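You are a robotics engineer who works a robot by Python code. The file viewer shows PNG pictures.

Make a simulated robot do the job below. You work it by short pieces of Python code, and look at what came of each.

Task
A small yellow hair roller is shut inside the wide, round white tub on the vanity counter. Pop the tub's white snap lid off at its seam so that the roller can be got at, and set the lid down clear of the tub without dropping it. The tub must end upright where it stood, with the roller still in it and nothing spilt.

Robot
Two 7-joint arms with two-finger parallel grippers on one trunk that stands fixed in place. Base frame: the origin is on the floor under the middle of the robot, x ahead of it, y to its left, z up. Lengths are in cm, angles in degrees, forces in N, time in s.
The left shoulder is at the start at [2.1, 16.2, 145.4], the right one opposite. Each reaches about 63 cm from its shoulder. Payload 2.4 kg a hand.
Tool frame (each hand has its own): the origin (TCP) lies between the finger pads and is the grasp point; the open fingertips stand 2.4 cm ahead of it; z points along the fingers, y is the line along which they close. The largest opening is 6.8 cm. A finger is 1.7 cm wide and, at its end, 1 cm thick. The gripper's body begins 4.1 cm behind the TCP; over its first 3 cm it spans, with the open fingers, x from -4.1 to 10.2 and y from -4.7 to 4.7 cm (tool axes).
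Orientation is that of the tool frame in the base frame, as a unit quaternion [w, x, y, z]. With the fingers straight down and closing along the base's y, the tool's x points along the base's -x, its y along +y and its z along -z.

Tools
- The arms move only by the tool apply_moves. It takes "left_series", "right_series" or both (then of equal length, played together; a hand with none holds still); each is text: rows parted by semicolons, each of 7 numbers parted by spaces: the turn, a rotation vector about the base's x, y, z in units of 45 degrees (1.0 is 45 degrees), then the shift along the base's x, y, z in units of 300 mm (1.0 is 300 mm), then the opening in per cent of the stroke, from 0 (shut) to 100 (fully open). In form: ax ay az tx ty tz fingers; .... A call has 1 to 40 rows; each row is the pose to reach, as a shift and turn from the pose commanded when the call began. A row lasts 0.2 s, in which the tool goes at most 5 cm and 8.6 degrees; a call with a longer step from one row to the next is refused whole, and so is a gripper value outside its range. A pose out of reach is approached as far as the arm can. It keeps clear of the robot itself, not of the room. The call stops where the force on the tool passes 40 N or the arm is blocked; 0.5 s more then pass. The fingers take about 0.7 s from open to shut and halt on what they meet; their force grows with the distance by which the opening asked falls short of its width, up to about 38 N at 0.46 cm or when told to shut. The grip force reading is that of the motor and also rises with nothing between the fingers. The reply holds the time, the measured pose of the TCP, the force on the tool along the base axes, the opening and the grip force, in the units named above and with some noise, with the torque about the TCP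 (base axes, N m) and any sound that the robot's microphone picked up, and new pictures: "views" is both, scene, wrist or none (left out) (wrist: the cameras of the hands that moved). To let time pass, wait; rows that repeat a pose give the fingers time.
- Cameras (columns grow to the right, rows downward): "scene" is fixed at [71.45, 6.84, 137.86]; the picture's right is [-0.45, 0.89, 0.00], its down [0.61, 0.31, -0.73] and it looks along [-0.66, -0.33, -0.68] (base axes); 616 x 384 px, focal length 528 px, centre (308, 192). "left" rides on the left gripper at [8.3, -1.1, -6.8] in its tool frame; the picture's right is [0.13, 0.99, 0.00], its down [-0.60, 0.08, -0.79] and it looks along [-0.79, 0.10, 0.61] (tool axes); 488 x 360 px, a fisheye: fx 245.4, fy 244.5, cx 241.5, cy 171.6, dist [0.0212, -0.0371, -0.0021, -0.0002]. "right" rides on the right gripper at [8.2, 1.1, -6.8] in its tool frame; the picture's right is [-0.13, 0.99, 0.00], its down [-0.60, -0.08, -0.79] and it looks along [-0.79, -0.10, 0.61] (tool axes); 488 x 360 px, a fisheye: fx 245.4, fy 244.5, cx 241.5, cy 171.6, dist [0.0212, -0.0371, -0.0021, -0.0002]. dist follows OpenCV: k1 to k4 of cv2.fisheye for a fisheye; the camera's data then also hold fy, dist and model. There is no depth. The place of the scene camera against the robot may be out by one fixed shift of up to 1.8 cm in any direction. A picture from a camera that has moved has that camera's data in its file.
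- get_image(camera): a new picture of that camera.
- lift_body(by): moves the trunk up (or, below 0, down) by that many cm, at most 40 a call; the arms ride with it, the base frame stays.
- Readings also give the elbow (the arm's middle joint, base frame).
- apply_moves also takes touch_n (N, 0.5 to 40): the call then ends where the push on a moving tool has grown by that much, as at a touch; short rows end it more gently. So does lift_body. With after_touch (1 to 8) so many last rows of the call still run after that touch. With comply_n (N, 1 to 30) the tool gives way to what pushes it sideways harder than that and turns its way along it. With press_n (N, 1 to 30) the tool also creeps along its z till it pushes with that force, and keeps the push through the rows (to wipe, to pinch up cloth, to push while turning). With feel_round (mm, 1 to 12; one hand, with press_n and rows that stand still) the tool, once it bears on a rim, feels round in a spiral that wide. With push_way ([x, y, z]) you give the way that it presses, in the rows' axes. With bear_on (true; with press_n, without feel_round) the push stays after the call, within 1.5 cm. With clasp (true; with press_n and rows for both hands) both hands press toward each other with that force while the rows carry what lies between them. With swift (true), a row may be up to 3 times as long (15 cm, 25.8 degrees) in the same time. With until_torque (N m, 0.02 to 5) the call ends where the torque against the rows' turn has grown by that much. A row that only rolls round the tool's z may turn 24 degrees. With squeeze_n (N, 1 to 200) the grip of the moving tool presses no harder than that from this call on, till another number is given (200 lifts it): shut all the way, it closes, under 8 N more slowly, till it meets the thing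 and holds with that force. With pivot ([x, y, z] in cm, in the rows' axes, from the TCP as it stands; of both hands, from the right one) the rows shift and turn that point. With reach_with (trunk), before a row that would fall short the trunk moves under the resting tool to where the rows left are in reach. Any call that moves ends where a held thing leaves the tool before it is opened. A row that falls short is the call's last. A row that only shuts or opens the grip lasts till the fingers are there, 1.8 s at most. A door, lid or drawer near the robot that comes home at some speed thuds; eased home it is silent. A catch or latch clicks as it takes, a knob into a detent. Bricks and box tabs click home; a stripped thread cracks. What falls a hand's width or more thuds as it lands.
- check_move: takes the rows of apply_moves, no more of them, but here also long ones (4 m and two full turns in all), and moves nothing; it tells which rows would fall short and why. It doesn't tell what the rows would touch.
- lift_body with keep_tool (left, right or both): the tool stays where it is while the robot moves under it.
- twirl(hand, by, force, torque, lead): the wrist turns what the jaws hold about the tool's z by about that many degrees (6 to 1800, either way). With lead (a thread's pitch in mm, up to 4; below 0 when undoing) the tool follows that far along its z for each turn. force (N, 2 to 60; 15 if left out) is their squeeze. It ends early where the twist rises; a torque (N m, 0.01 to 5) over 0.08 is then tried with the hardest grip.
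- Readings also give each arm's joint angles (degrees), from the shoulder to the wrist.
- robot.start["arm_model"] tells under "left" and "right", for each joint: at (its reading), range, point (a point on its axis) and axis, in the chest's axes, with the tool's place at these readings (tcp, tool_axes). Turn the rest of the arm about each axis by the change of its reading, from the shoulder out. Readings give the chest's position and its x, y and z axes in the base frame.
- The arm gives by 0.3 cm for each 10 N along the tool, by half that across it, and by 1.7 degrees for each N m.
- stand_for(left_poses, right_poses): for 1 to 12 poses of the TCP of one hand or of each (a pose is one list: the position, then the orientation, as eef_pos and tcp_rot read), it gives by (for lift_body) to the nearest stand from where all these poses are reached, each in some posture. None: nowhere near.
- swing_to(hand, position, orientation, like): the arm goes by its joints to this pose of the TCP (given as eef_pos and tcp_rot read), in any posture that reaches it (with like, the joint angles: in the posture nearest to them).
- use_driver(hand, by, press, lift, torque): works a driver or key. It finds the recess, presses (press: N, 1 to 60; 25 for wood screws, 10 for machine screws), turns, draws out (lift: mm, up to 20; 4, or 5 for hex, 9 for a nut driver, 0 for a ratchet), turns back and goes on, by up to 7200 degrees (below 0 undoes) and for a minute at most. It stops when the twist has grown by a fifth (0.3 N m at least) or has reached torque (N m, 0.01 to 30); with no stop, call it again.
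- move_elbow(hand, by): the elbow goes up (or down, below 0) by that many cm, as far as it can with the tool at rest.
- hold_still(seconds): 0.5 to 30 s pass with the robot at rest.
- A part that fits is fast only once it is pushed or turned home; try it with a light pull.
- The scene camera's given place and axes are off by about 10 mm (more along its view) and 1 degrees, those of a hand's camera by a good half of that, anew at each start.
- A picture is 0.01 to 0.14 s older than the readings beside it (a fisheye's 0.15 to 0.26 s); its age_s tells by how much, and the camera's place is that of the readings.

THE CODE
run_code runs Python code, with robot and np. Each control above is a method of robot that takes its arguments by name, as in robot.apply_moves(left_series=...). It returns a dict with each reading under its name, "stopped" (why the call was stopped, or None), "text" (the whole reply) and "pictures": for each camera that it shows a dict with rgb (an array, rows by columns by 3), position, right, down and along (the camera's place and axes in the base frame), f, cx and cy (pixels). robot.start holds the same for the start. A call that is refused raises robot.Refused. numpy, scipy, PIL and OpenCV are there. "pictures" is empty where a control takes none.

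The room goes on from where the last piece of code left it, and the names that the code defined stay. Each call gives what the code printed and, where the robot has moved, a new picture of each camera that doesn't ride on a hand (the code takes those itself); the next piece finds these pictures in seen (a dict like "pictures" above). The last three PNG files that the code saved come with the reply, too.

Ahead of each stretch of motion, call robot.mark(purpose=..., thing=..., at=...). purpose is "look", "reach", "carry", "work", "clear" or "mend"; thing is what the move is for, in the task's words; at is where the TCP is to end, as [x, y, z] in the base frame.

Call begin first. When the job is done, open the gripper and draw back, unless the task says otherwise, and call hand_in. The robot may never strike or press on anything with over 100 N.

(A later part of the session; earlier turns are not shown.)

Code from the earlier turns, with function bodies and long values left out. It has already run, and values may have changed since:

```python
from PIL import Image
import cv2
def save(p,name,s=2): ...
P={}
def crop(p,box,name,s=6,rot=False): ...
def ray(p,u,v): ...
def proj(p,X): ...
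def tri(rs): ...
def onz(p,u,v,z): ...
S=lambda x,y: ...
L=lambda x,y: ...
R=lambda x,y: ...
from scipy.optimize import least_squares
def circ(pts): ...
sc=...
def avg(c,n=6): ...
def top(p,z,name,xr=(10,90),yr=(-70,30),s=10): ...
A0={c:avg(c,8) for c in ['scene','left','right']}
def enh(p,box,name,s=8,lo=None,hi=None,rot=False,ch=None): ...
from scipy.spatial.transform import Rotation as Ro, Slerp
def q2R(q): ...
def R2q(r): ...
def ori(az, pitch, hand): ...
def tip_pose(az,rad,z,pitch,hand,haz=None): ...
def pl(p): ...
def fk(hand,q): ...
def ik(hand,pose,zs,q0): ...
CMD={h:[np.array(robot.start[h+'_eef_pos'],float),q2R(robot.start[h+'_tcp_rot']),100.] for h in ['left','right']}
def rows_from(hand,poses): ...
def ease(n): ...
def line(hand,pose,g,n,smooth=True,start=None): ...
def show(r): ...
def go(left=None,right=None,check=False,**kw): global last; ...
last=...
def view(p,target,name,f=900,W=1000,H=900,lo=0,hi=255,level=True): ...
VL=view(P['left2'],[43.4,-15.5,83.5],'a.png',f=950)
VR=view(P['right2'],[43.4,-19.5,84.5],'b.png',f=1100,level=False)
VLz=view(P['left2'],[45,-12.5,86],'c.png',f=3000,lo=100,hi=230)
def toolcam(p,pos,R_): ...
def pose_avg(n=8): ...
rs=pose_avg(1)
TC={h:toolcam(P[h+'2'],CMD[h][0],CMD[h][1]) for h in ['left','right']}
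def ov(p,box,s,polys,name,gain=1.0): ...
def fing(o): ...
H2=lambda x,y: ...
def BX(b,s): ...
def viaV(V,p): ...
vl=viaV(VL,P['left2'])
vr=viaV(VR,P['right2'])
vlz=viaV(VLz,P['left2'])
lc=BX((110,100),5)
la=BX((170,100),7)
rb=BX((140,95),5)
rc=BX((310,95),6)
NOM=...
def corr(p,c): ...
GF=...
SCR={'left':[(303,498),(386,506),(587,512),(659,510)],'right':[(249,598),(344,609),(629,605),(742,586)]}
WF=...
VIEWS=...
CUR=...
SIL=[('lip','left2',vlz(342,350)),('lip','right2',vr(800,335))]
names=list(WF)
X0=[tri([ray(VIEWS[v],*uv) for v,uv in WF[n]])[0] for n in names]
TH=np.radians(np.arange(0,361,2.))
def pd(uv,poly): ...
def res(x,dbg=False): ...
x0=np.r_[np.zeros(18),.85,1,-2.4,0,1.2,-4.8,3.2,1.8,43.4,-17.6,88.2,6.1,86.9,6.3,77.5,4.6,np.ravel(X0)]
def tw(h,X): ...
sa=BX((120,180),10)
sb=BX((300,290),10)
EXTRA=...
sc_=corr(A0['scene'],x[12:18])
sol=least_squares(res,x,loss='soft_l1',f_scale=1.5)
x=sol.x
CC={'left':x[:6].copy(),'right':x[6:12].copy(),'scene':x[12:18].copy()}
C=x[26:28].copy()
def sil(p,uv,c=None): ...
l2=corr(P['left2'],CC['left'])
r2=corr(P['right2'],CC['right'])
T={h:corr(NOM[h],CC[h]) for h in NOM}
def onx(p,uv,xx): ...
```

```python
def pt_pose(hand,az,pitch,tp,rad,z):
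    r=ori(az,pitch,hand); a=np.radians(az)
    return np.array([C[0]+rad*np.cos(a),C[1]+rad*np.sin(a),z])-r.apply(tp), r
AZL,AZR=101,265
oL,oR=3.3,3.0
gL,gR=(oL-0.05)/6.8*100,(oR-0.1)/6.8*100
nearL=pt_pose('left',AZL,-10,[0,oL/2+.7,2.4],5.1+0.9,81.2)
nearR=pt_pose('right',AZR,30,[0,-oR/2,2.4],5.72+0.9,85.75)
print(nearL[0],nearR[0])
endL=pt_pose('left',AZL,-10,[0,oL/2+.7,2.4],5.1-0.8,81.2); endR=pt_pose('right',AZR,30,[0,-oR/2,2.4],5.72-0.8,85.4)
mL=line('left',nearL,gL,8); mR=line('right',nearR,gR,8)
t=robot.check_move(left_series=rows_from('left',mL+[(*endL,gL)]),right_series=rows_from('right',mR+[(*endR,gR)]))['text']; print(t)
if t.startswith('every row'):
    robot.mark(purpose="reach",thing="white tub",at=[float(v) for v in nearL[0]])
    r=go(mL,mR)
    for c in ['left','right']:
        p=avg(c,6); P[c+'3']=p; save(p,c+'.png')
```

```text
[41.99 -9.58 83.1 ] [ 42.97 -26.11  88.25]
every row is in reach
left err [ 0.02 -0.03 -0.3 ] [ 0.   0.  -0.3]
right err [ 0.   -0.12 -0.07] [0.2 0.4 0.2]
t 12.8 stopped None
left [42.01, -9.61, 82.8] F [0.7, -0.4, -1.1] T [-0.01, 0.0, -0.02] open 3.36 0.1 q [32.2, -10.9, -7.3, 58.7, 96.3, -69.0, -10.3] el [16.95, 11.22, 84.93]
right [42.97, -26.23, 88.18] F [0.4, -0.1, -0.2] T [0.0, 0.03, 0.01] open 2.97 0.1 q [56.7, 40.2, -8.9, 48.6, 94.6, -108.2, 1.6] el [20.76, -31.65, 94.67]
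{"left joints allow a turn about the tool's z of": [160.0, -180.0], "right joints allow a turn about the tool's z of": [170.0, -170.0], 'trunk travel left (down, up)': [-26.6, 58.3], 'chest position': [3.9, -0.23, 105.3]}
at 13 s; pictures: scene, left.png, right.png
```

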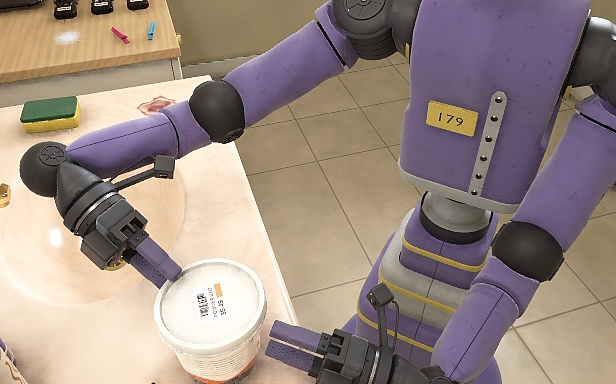

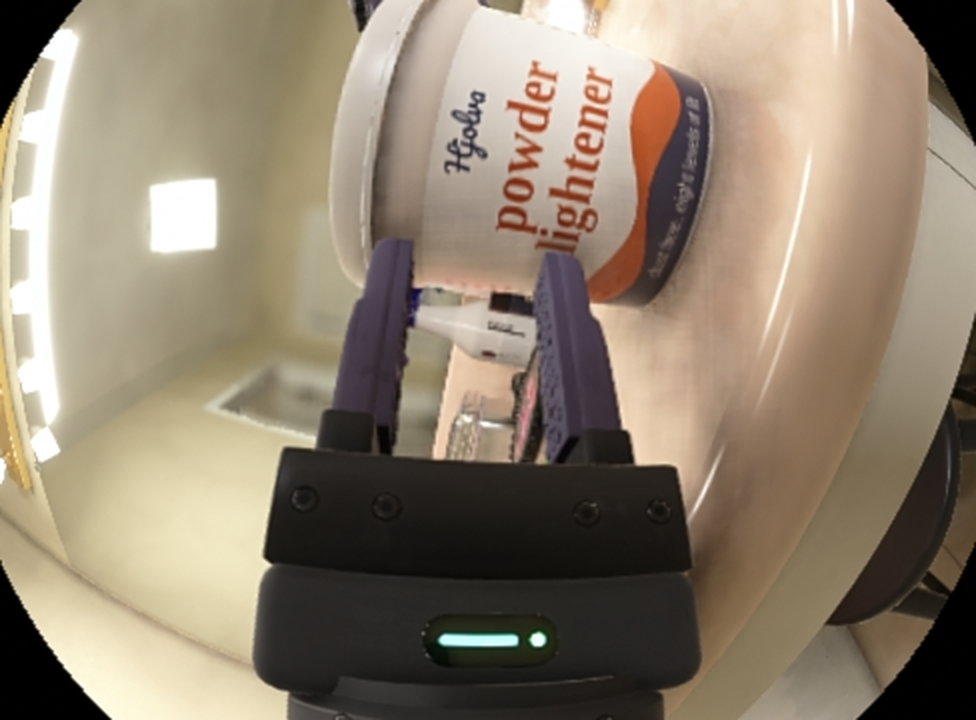

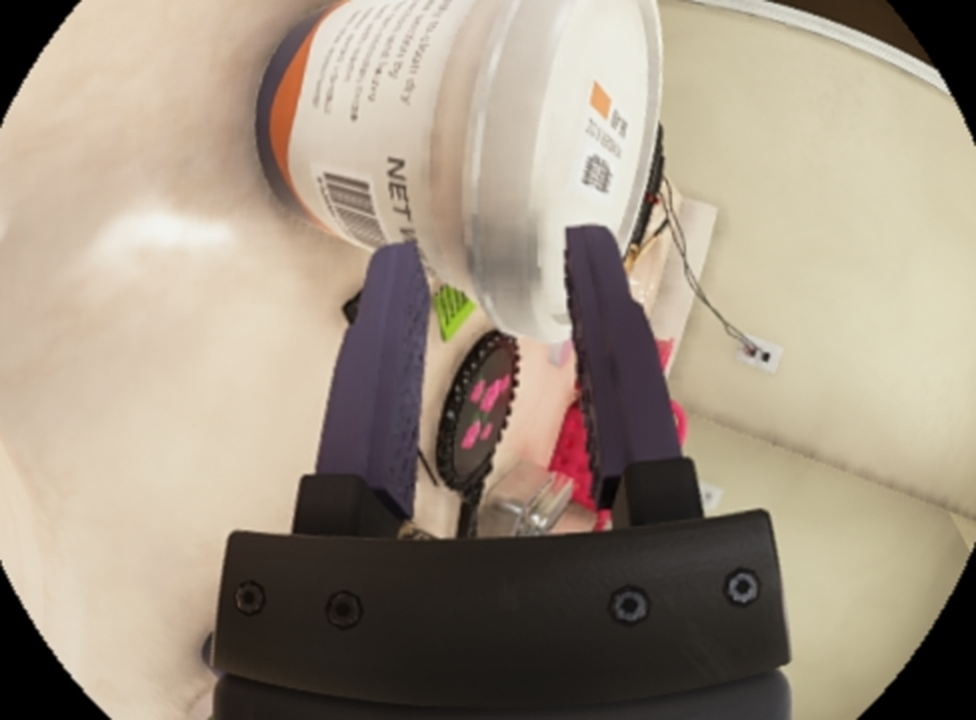

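```python
def ring(r,z,c=None):
    c=C if c is None else c
    return np.stack([c[0]+r*np.cos(TH),c[1]+r*np.sin(TH),np.full(len(TH),z)],1)
PROF=np.array([(5.45,87.35),(5.5,87.65),(5.95,87.65),(6.08,87.5),(6.1,86.75),(6.24,86.55),(6.1,86.37),(5.76,86.35),(5.7,85.5),(5.45,84.9),(4.69,77.2)])
def prof(az,c=None):
    c=C if c is None else c; a=np.radians(az)
    return np.stack([c[0]+PROF[:,0]*np.cos(a),c[1]+PROF[:,0]*np.sin(a),PROF[:,1]],1)
def close(hand,p,name,az,f=1100,z=84.5,draw=True,gain=(0,255)):
    q=corr(p,CC[hand]); a=np.radians(az)
    V=view(q,[C[0]+4*np.cos(a),C[1]+4*np.sin(a),z],None,f=f,level=False,lo=gain[0],hi=gain[1])
    im=V['rgb'].copy()
    if draw:
        for X in [ring(6.0,87.62),ring(6.18,86.4),ring(4.69,77.2)]:
            for u in proj(V,X): cv2.circle(im,(int(u[0]),int(u[1])),1,(0,160,255),-1)
        cv2.polylines(im,[proj(V,prof(az)).round().astype(np.int32)],False,(0,255,0),1)
    Image.fromarray(im).save(name); return V
V3L=close('left',P['left3'],'a.png',AZL,z=83.3,f=900); V3R=close('right',P['right3'],'b.png',AZR,z=85.5)
print(P['left3']['position'], np.array(last['left_eef_pos'])+q2R(last['left_tcp_rot']).apply(NOM['left']['position']))
print(P['right3']['position'], np.array(last['right_eef_pos'])+q2R(last['right_tcp_rot']).apply(NOM['right']['position']))
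```

```text
[32.84 -4.37 82.65] [32.64 -4.42 82.72]
[ 34.38 -30.75  92.36] [ 34.33 -30.83  92.55]
at 13 s; pictures: a.png, b.png
```

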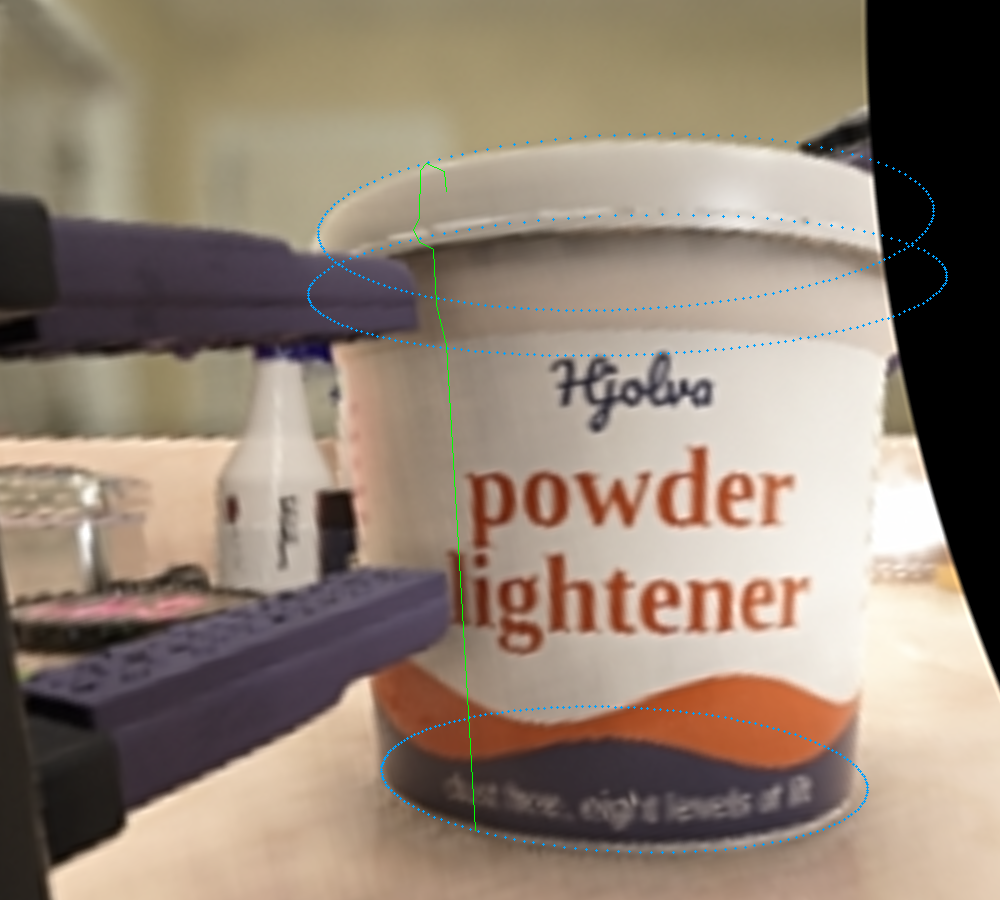

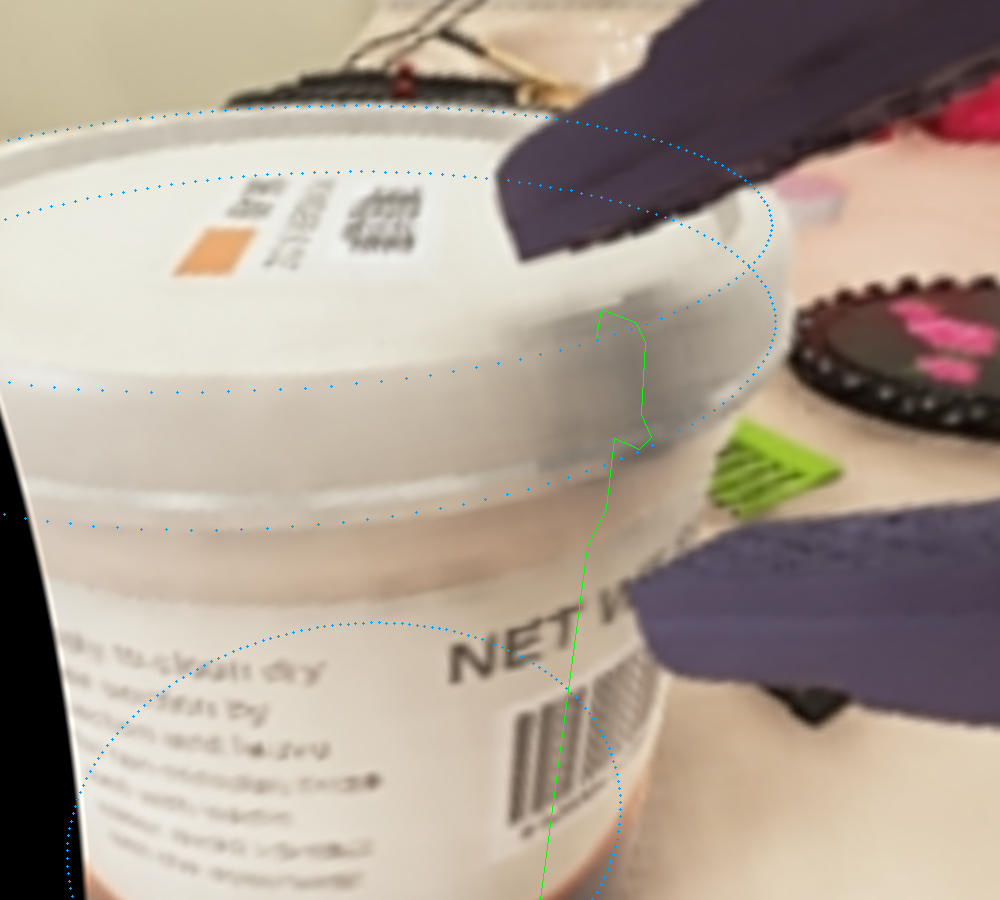

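```python
v3l=viaV(V3L,corr(P['left3'],CC['left'])); v3r=viaV(V3R,corr(P['right3'],CC['right']))
VIEWS['left3']=P['left3']; VIEWS['right3']=P['right3']
WF['orange'].append(('right3',v3r(214,251))); WF['bar'].append(('right3',v3r(383,222))); WF['outlet'].append(('right3',H2(759,356)))
CUR+=[('top','left3',[v3l(*q) for q in [(370,187),(450,160),(550,143),(650,139),(750,144),(840,163)]]),
('lipb','left3',[v3l(*q) for q in [(400,254),(470,241),(560,232),(660,228),(760,232),(850,246)]]),
('base','left3',[v3l(*q) for q in [(420,807),(500,831),(600,843),(700,843),(790,828),(840,803)]]),
('top','right3',[v3r(*q) for q in [(20,140),(120,118),(250,107),(400,105),(520,114)]]),
('lip','right3',[v3r(*q) for q in [(60,515),(200,527),(350,524),(480,503),(600,472),(700,428),(770,378)]]),
('base','right3',[H2(*q) for q in [(300,17),(268,58),(255,110),(260,160),(283,203)]])]
SIL+=[('lip','right3',v3r(796,320))]
WALL=[('left2',vlz(450,630)),('left2',vlz(458,750)),('left2',vlz(472,880)),('left2',vl(346,630)),('left2',vl(353,695)),('left2',vl(744,635)),('left2',vl(736,700)),
('left3',v3l(351,500)),('left3',v3l(358,565)),('left3',v3l(372,690)),('left3',v3l(380,755)),('left3',v3l(864,680)),('left3',v3l(858,760)),
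('right2',vr(722,540)),('right2',vr(672,740)),('right3',v3r(668,700)),('right3',v3r(655,770))]
def res2(y,dbg=False):
    x=y[:-3]; rw0,sl,zlb=y[-3:]
    global CUR
    keep=CUR; CUR=[c for c in keep if c[0]!='lipb' and not(c[0]=='lip' and c[1]=='left2')]
    out=res(x,True); CUR=keep
    cc={'left':x[0:6],'right':x[6:12]}; r=[]
    for v,uv in WALL:
        o,d=ray(corr(VIEWS[v],cc[v[:-1]]),*uv); c=x[26:28]; t=((c-o[:2])@d[:2])/(d[:2]@d[:2]); X=o+t*d
        r.append((np.hypot(*(X[:2]-c))-rw0-sl*(X[2]-81))/0.06)
    out['wall']=np.array(r); r=[]
    for k,v,pts in CUR:
        if k=='lipb' or (k=='lip' and v=='left2'):
            poly=proj(corr(VIEWS[v],cc['left']),ring(x[31]-.1,zlb,x[26:28])); r+=[pd(np.array(uv),poly) for uv in pts]
    out['lipb']=np.array(r)
    return out if dbg else np.concatenate(list(out.values()))
sol=least_squares(res2,np.r_[x,5.05,.09,86.3],loss='soft_l1',f_scale=1.5,max_nfev=40); y=sol.x; x=y[:-3]
print(x[:6],x[6:12],x[12:18],x[18:26],x[26:34],y[-3:],x[34:40],sep='\n')
for k,v in res2(y,True).items():
    if k in('cur','wall','lipb','fing'): print(k,v.round(1))
CC={'left':x[:6].copy(),'right':x[6:12].copy(),'scene':x[12:18].copy()}; C=x[26:28].copy()
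l2=corr(P['left2'],CC['left'])
print([sil(l2,vlz(*q)) for q in [(358,222),(355,310),(340,350),(360,378),(398,390),(408,480),(420,525),(442,565),(450,630)]])
```

```text
[ 0.17 -0.07 -1.13 -0.02  0.16  0.34]
[-0.23 -0.41  1.53 -0.26 -0.09  0.09]
[ 0.6   0.45  2.64  0.   -0.   -0.22]
[ 0.79  0.79 -2.98  0.21  1.81 -4.94  2.92  1.6 ]
[ 43.91 -18.31  87.67   5.97  86.38   6.16  77.24   4.71]
[ 5.05  0.1  86.34]
[ 42.12 -18.53  87.32  44.47 -18.92  87.28]
fing [-0.1 -0.1  0.   0.8 -0.6 -0.4  0.1  0.  -0.3  0.3 -1.2  0.7 -0.3  0.2  0.   0.5  0.4 -0.6  0.3 -0.1 -0.6 -0.6 -0.5  0.5  0.7  0.5 -0.3  0.4 -0.5
 -0.2 -0.   0.1 -1.3 -0.2 -0.5 -0.1  0.1 -0.2  0.1 -0.8 -0.6  0.1  0.1  0.5  0.  -0.4 -0.9 -1. ]
cur [ 0.5 -0.4 -0.9 -0.   0.5  0.4  0.5 -0.2  0.3  0.3  0.2 -0.4  0.4  0.4  0.   0.2 -0.3  0.2 -0.4 -0.3 -0.3 -0.6  0.2  0.8  0.7  0.4 -0.5  0.6  0.9
  0.7  0.4 -0.8 -2.2 -1.6  0.7  0.5  0.3  0.4  0.3  0.9  0.8  0.6 -0.4 -1.3 -1.7 -1.4 -0.3  0.5  0.8  0.4  0.4  0.3  0.2 -0.2  0.3 -0.  -0.2  0.1
  0.2  1.  -0.  -0.1 -0.3 -0.3 -0.6 -1.4 -0.5  0.3 -0.2 -0.5 -0.9 -0.1  0.1  0.6 -0.  -0.1 -0.4  0.3  0.9  1.   0.3 -0.1 -0.5 -2.  -0.4  0.9]
wall [-1.3 -0.7 -0.7 -0.5 -0.4 -0.  -0.5  1.4  1.1  0.3 -0.3 -0.7 -0.4  0.5 -0.3  2.2  3.1]
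lipb [-0.  -0.1 -0.3 -0.6 -0.1  0.5 -0.   0.1  0.2 -0.   0.   0.5]
[(6.0, 87.55), (6.03, 86.89), (6.14, 86.58), (5.99, 86.37), (5.71, 86.29), (5.64, 85.6), (5.55, 85.26), (5.38, 84.96), (5.32, 84.46)]
at 13 s; pictures: none, as the robot has not moved
```

```python
for h in CMD: CMD[h][0]=np.array(last[h+'_eef_pos'],float)
cL=pt_pose('left',AZL,-10,[0,oL/2+.7,2.4],5.07-0.2,81.15)
cR=pt_pose('right',AZR,30,[0,-oR/2,2.4],5.68-0.2,85.7)
robot.mark(purpose="reach",thing="white tub",at=[float(v) for v in cL[0]])
r=go(line('left',cL,gL,6),line('right',cR,gR,6))
def state(r):
    for h,az in [('left',AZL),('right',AZR)]:
        p=np.array(r[h+'_eef_pos']);Rr=q2R(r[h+'_tcp_rot']);o=r[h+'_opening'];s=1 if h=='left' else -1
        F=np.array(r[h+'_force']);Tq=np.array(r[h+'_torque']);u=np.array([np.cos(np.radians(az)),np.sin(np.radians(az)),0]);tg=np.cross([0,0,1],u)
        def rz(tp):
            X=p+Rr.apply(tp); return np.array([(X[:2]-C)@u[:2],X[2]])
        Ft=Rr.inv().apply(F);Tt=Rr.inv().apply(Tq)*100
        cop=(Tt[0]+2.4*Ft[1])/Ft[2] if abs(Ft[2])>2 else np.nan
        print(h,'lower pad tip',rz([0,s*o/2,2.4]),'upper pad tip',rz([0,-s*o/2,2.4]),'upper back',rz([0,-s*(o/2+1.05),2.05]),'F rad,tan,z',np.array([F@u,F@tg,F[2]]),'cop toward lower %.2f'%(s*cop))
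def look(tag,draw=False):
    for c in ['left','right']: P[c+tag]=avg(c,4)
    close('left',P['left'+tag],'a.png',AZL,z=83.5,f=900,draw=draw); close('right',P['right'+tag],'b.png',AZR,z=85.5,f=900,draw=draw)
state(r); look('4',True)
```

```text
left err [-0.07 -0.09  0.03] [ 0.   0.  -0.3]
right err [ 0.07 -0.03 -0.04] [0.1 0.3 0. ]
t 14.4 stopped None
left [42.38, -10.9, 83.08] F [-0.3, 1.9, 0.2] T [0.02, 0.01, -0.03] open 3.31 0.0 q [34.2, -12.5, -7.5, 55.8, 95.9, -67.8, -11.3] el [17.88, 10.42, 85.42]
right [43.39, -25.12, 88.16] F [0.2, -1.7, 0.0] T [-0.04, -0.05, 0.01] open 3.03 0.4 q [56.4, 39.1, -8.9, 50.5, 94.4, -107.1, 3.4] el [21.2, -31.05, 94.79]
{"left joints allow a turn about the tool's z of": [160.0, -180.0], "right joints allow a turn about the tool's z of": [170.0, -170.0], 'trunk travel left (down, up)': [-26.6, 58.3], 'chest position': [3.87, -0.22, 105.31]}
left lower pad tip [ 4.92 81.86] upper pad tip [ 5.49 85.12] upper back [ 6.01 86.1 ] F rad,tan,z [ 1.92 -0.07  0.2 ] cop toward lower nan
right lower pad tip [ 5.51 85.65] upper pad tip [ 4.   88.27] upper back [ 3.77 89.36] F rad,tan,z [1.68 0.35 0.  ] cop toward lower nan
at 14 s; pictures: scene, a.png, b.png
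```

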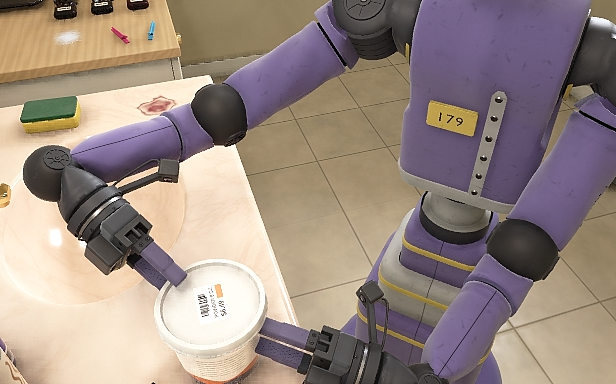

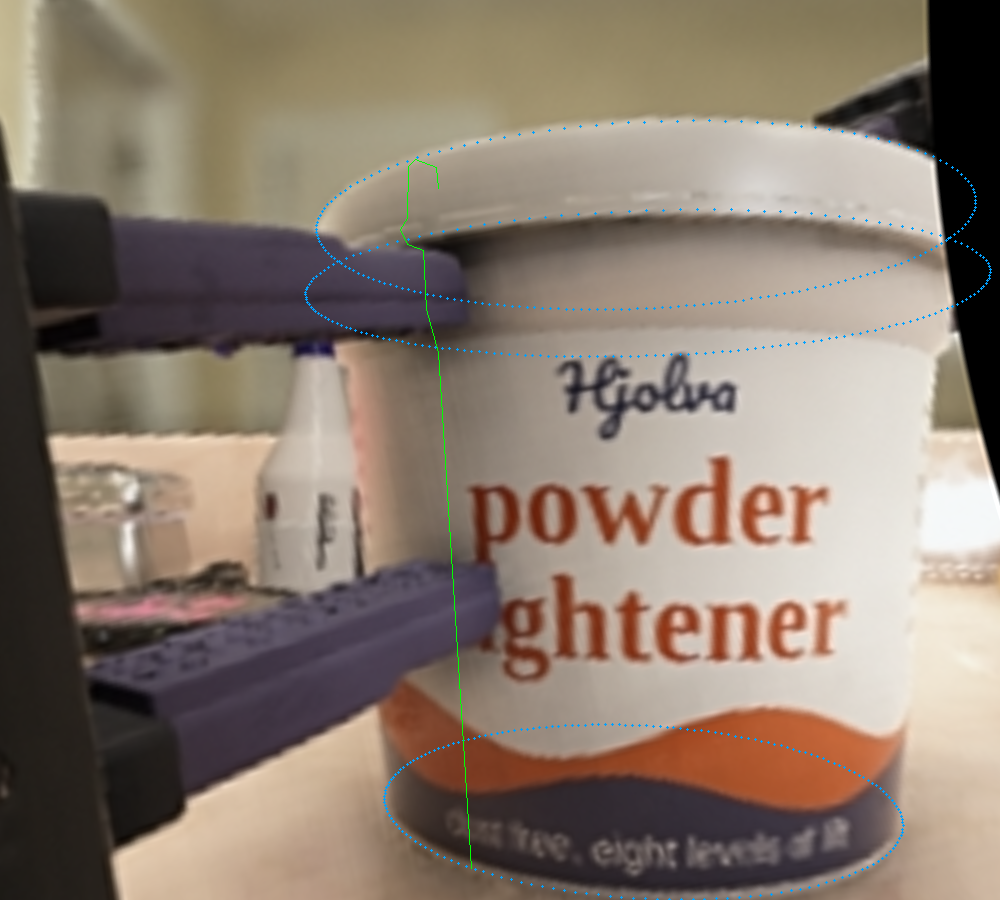

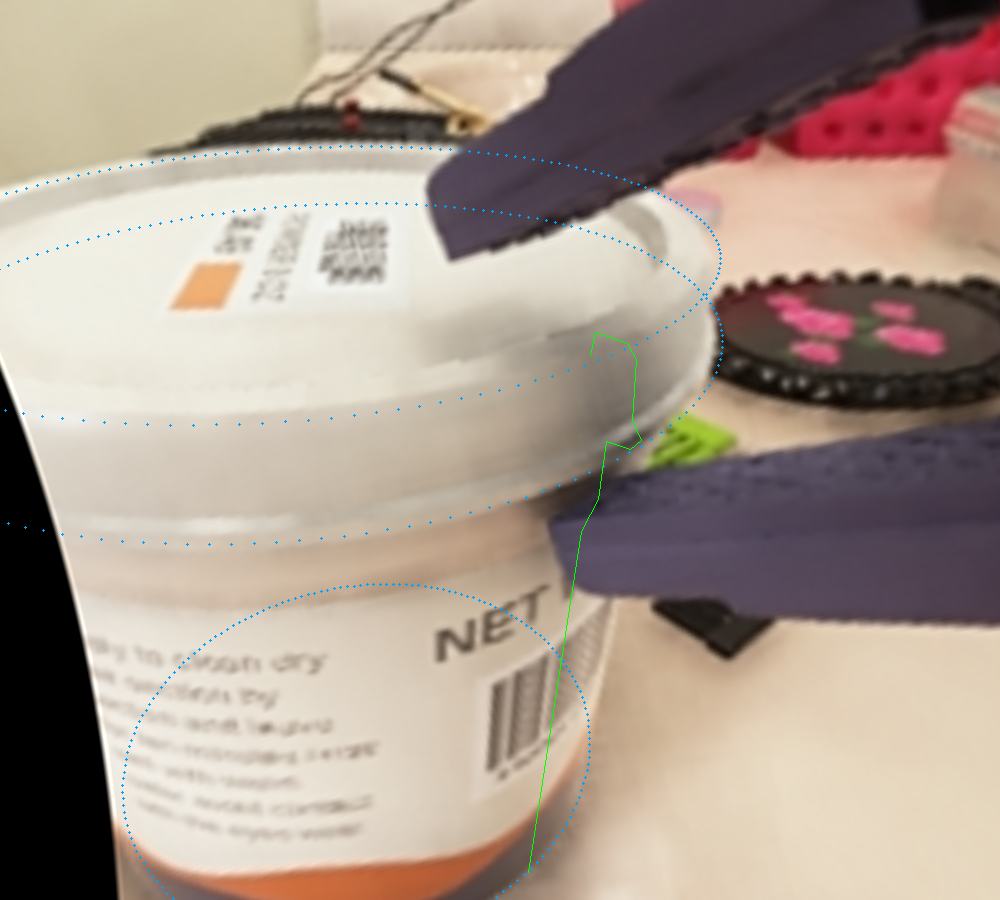

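```python
def U(az): return np.array([np.cos(np.radians(az)),np.sin(np.radians(az)),0.])
Z=np.array([0,0,1.])
def adj(hand,din=0,dz=0,dpitch=0,dopen=0,base=None,o=None):
    # shift inward/up, pitch (down +) about the lower fingertip, change opening with the lower finger staying put
    p,r,g=base or CMD[hand]; az=AZL if hand=='left' else AZR; s=1 if hand=='left' else -1
    o=g*0.068 if o is None else o
    tip=p+r.apply([0,s*o/2,2.4]); tip=tip-U(az)*din+Z*dz
    r2=Ro.from_rotvec(np.cross(U(az),Z)*np.radians(dpitch))*r
    return (tip-r2.apply([0,s*(o+dopen)/2,2.4]),r2,g+dopen/0.068)
a=adj('left',0.6,0.12,-0.8); b=adj('right',0.55,-0.35)
print(a[1].as_matrix()[:,2])
robot.mark(purpose="work",thing="white tub",at=[float(v) for v in a[0]])
r=go(line('left',a,a[2],4),line('right',b,b[2],4))
state(r); look('5',True)
```

```text
[ 0.19 -0.96  0.19]
left err [0.13 0.57 0.04] [ 0.7  0.4 -0.4]
right err [ 0.06 -0.49  0.34] [-0.4  0.2 -0.2]
t 15.4 stopped None
left [42.7, -10.81, 83.17] F [-2.7, 15.5, -0.1] T [0.28, 0.03, -0.15] open 3.27 0.0 q [35.1, -12.6, -7.3, 54.2, 96.1, -68.0, -11.6] el [18.47, 10.5, 85.62]
right [43.43, -25.03, 88.19] F [0.5, -16.9, 5.4] T [-0.36, -0.03, 0.06] open 3.04 1.2 q [56.4, 39.0, -9.0, 50.9, 94.0, -106.8, 3.6] el [21.2, -31.05, 94.79]
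{"left joints allow a turn about the tool's z of": [150.0, -190.0], "right joints allow a turn about the tool's z of": [170.0, -170.0], 'trunk travel left (down, up)': [-26.6, 58.3], 'chest position': [3.75, -0.24, 105.4]}
left lower pad tip [ 4.94 81.98] upper pad tip [ 5.51 85.2 ] upper back [ 6.04 86.17] F rad,tan,z [15.73 -0.31 -0.1 ] cop toward lower 2.22
right lower pad tip [ 5.44 85.66] upper pad tip [ 3.9  88.28] upper back [ 3.67 89.37] F rad,tan,z [16.79  1.97  5.4 ] cop toward lower 1.53
at 15 s; pictures: scene, a.png, b.png
```

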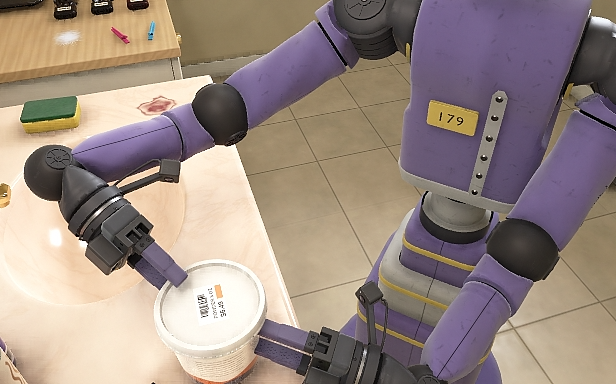

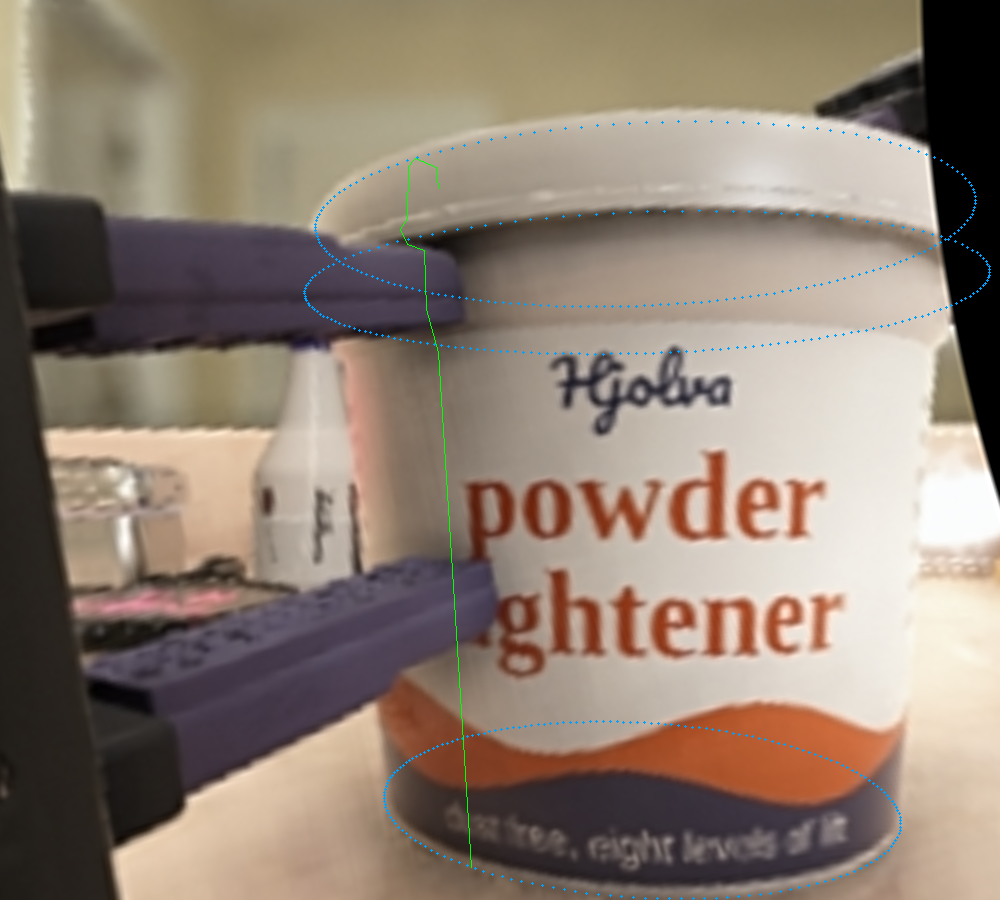

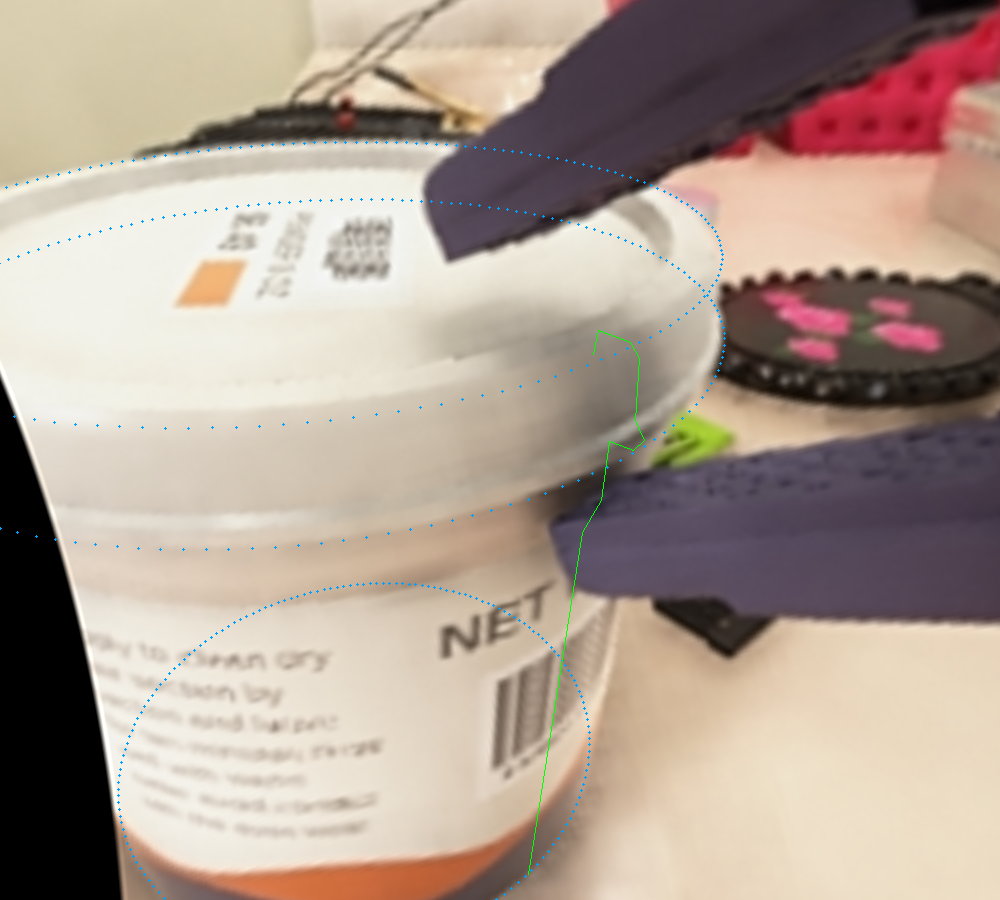

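```python
a=adj('left',0.25,0.0,-0.1); b=adj('right',0.2,-0.15)
mL=line('left',a,a[2],2,False); mR=line('right',b,b[2],2,False)
for k in range(1,7):
    mL.append(adj('left',0,0,0.08*k,0.15*k,base=a)); mR.append(b)
robot.mark(purpose="work",thing="white snap lid",at=[float(v) for v in mL[-1][0]])
r=go(mL,mR)
state(r); look('6',True)
```

```text
left err [ 0.07  0.71 -0.07] [ 0.7  0.2 -0.2]
right err [ 0.06 -0.66  0.5 ] [-0.6  0.   0.2]
t 17.7 stopped None
left [42.67, -10.84, 83.52] F [-2.2, 23.6, 3.7] T [0.35, 0.11, -0.13] open 4.1 0.0 q [35.2, -12.5, -7.5, 55.2, 95.6, -67.5, -10.6] el [18.47, 10.5, 85.62]
right [43.44, -25.0, 88.2] F [1.3, -21.6, 8.7] T [-0.41, -0.01, 0.1] open 3.05 1.4 q [56.8, 38.9, -9.3, 50.2, 93.7, -107.0, 2.8] el [21.37, -30.91, 94.68]
{"left joints allow a turn about the tool's z of": [160.0, -190.0], "right joints allow a turn about the tool's z of": [170.0, -170.0], 'trunk travel left (down, up)': [-26.6, 58.3], 'chest position': [3.76, -0.24, 105.38], 'heard': 'pop'}
left lower pad tip [ 4.86 81.9 ] upper pad tip [ 5.55 85.94] upper back [ 6.07 86.92] F rad,tan,z [23.59 -2.34  3.7 ] cop toward lower 2.42
right lower pad tip [ 5.42 85.67] upper pad tip [ 3.87 88.29] upper back [ 3.63 89.37] F rad,tan,z [21.4   3.18  8.7 ] cop toward lower 1.42
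at 22 s; pictures: scene, a.png, b.png
```

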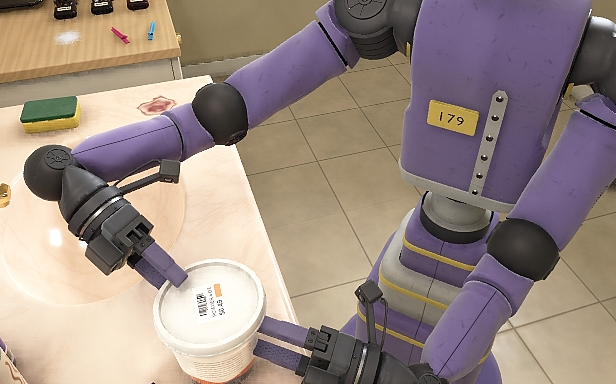

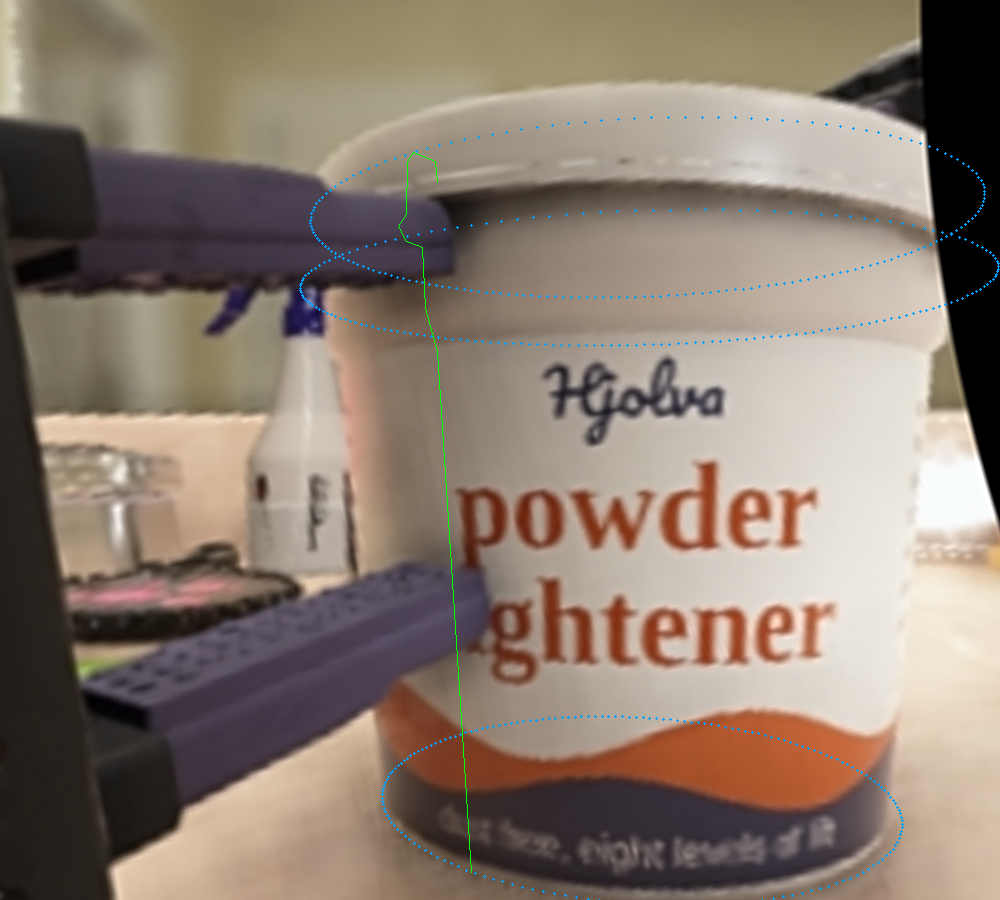

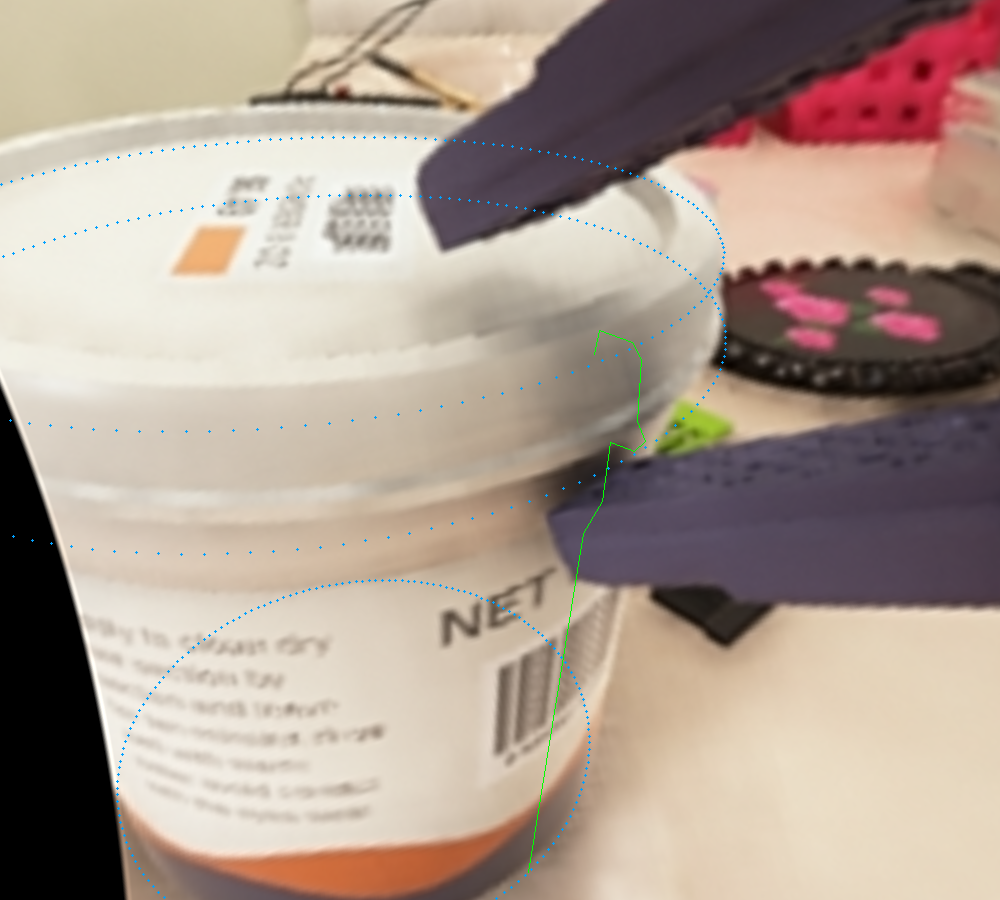

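```python
a=adj('left',-0.86,-0.03,0.9); b=adj('right',-0.82,0.5)
mL=line('left',a,a[2],4); mR=line('right',b,b[2],4)
pin=pt_pose('right',AZR,24,[0,-1.4/2,2.4],5.6,86.28)
pre=(pin[0],pin[1],2.0/0.068)
mR+=line('right',pre,pre[2],4,start=b); mL+=[a]*4
mR+=[(pin[0],pin[1],0.)]; mL+=[a]
t=robot.check_move(left_series=rows_from('left',mL),right_series=rows_from('right',mR))['text']; print(t)
if t.startswith('every row'):
    robot.mark(purpose="reach",thing="white snap lid",at=[float(v) for v in pin[0]])
    r=go(mL,mR,squeeze_n=10)
else:
    robot.mark(purpose="work",thing="white tub",at=[float(v) for v in b[0]])
    r=go(mL[:4],mR[:4])
state(r); look('7',True)
```

```text
every row is in reach
left err [ 0.16 -0.1   0.1 ] [-0.  -0.1 -0.1]
right err [0.19 0.01 0.05] [0.2 0.3 0.3]
t 29.4 stopped None
left [42.6, -10.83, 83.7] F [-0.5, 0.9, -1.2] T [0.06, 0.03, -0.01] open 4.23 0.1 q [33.7, -12.3, -8.0, 58.3, 94.9, -67.1, -9.0] el [17.96, 10.77, 85.5]
right [43.45, -25.78, 87.95] F [-0.1, -0.8, 3.1] T [0.1, 0.02, 0.01] open 1.85 7.4 q [59.0, 38.0, -8.0, 40.6, 95.9, -109.3, -2.9] el [21.84, -30.67, 95.11]
{"left joints allow a turn about the tool's z of": [160.0, -180.0], "right joints allow a turn about the tool's z of": [170.0, -160.0], 'trunk travel left (down, up)': [-26.6, 58.3], 'chest position': [3.84, -0.11, 105.36]}
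left lower pad tip [ 4.87 82.01] upper pad tip [ 5.58 86.18] upper back [ 6.09 87.16] F rad,tan,z [ 0.98  0.32 -1.2 ] cop toward lower nan
right lower pad tip [ 5.66 86.13] upper pad tip [ 4.91 87.82] upper back [ 4.81 88.93] F rad,tan,z [ 0.81 -0.03  3.1 ] cop toward lower nan
at 34 s; pictures: scene, a.png, b.png
```

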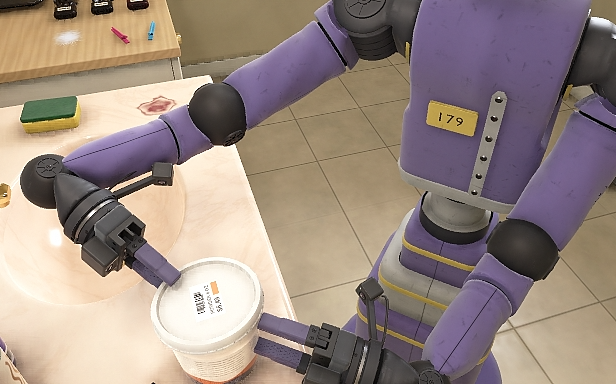

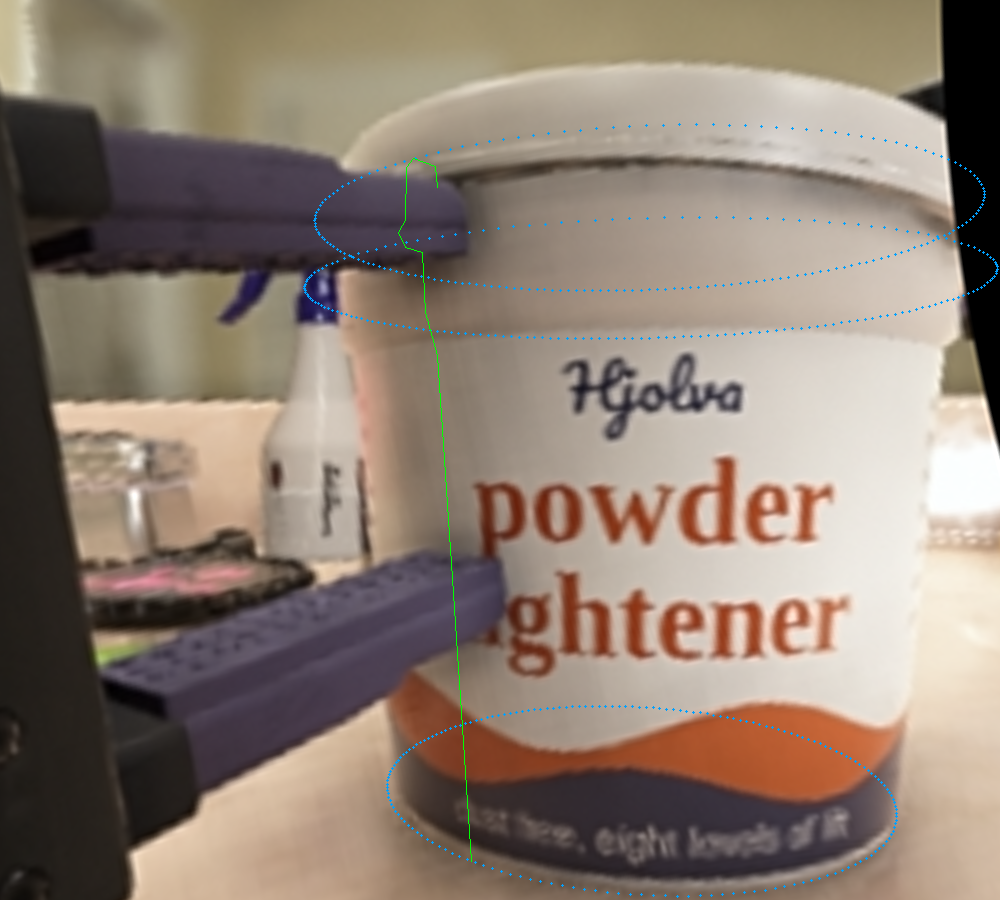

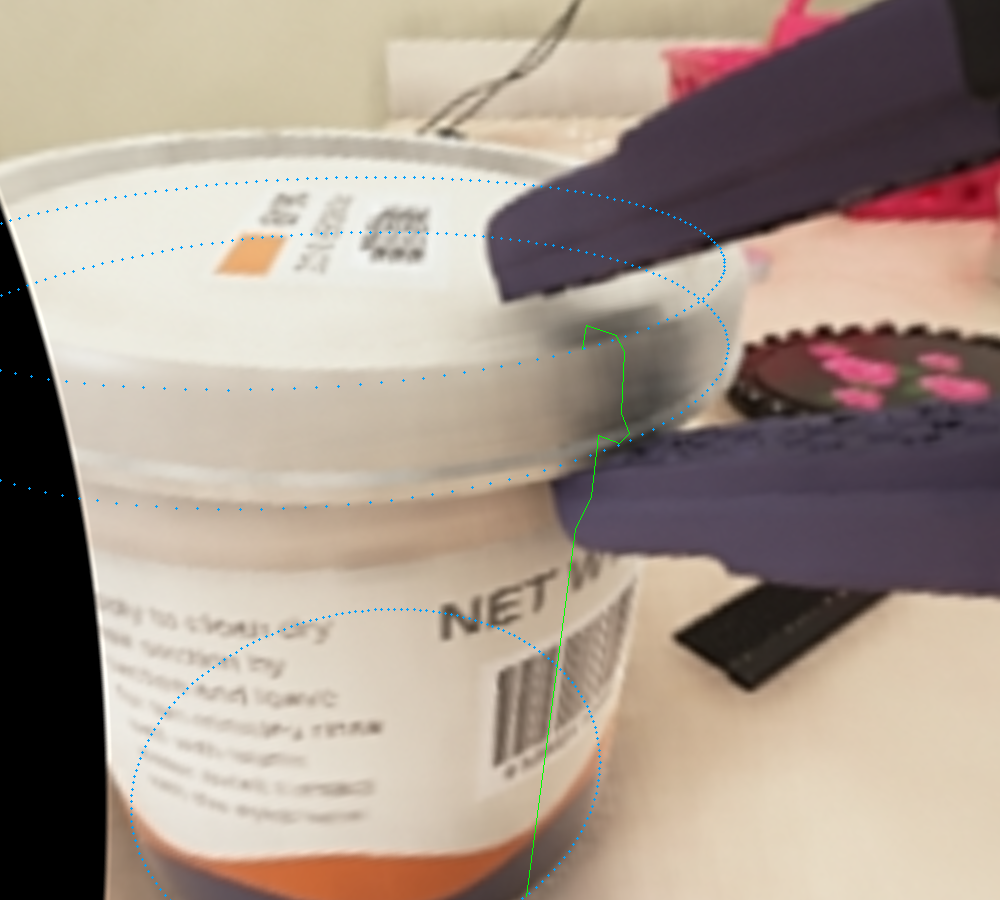

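```python
p1=(CMD['right'][0]+U(AZR)*0.2+Z*1.4,CMD['right'][1],0.)
up=pt_pose('right',262,17,[0,-1.4/2,2.4],6.0,90.8)
mR=[(CMD['right'][0]+U(AZR)*0.2*s**.6+Z*1.4*s,CMD['right'][1],0.) for s in (0.1,0.3,0.6,1.0)]
rv=(up[1]*p1[1].inv()).as_rotvec()
mR+=[(p1[0]+(up[0]-p1[0])*s,Ro.from_rotvec(rv*s)*p1[1],0.) for s in (0.22,0.47,0.72,0.91,1.0)]
t=robot.check_move(right_series=rows_from('right',mR))['text']; print(t)
if t.startswith('every row'):
    robot.mark(purpose="carry",thing="white snap lid",at=[float(v) for v in up[0]])
    r=go(None,mR,views='wrist'); state(r)
    P['right8']=r['pictures']['right']; P['left8']=robot.get_image(camera='left')['pictures']['left']
    V8L=close('left',P['left8'],'a.png',AZL,z=86,f=700,draw=False); V8R=close('right',P['right8'],'b.png',AZR,z=89,f=750,draw=False)
```

```text
every row is in reach
right err [0.03 0.03 0.1 ] [-0.  -0.1  0.2]
t 40.6 stopped None
left [42.61, -10.86, 83.72] F [-0.6, 0.1, -0.3] T [-0.02, 0.02, 0.02] open 4.22 0.1 q [33.7, -12.4, -8.0, 58.3, 95.0, -67.1, -9.1] el [17.92, 10.83, 85.49]
right [42.82, -26.29, 92.27] F [-1.1, -0.2, -0.4] T [0.0, -0.01, -0.02] open 1.27 8.5 q [55.7, 41.8, -5.1, 49.8, 107.2, -107.6, 7.3] el [20.23, -31.89, 94.99]
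{"right joints allow a turn about the tool's z of": [170.0, -180.0], 'trunk travel left (down, up)': [-26.6, 58.3], 'chest position': [3.86, -0.13, 105.36]}
left lower pad tip [ 4.84 82.04] upper pad tip [ 5.54 86.2 ] upper back [ 6.06 87.18] F rad,tan,z [ 0.21  0.57 -0.3 ] cop toward lower nan
right lower pad tip [ 5.94 90.96] upper pad tip [ 5.57 92.17] upper back [ 5.6  93.28] F rad,tan,z [ 0.3  -1.08 -0.4 ] cop toward lower nan
at 42 s; pictures: scene, a.png, b.png
```

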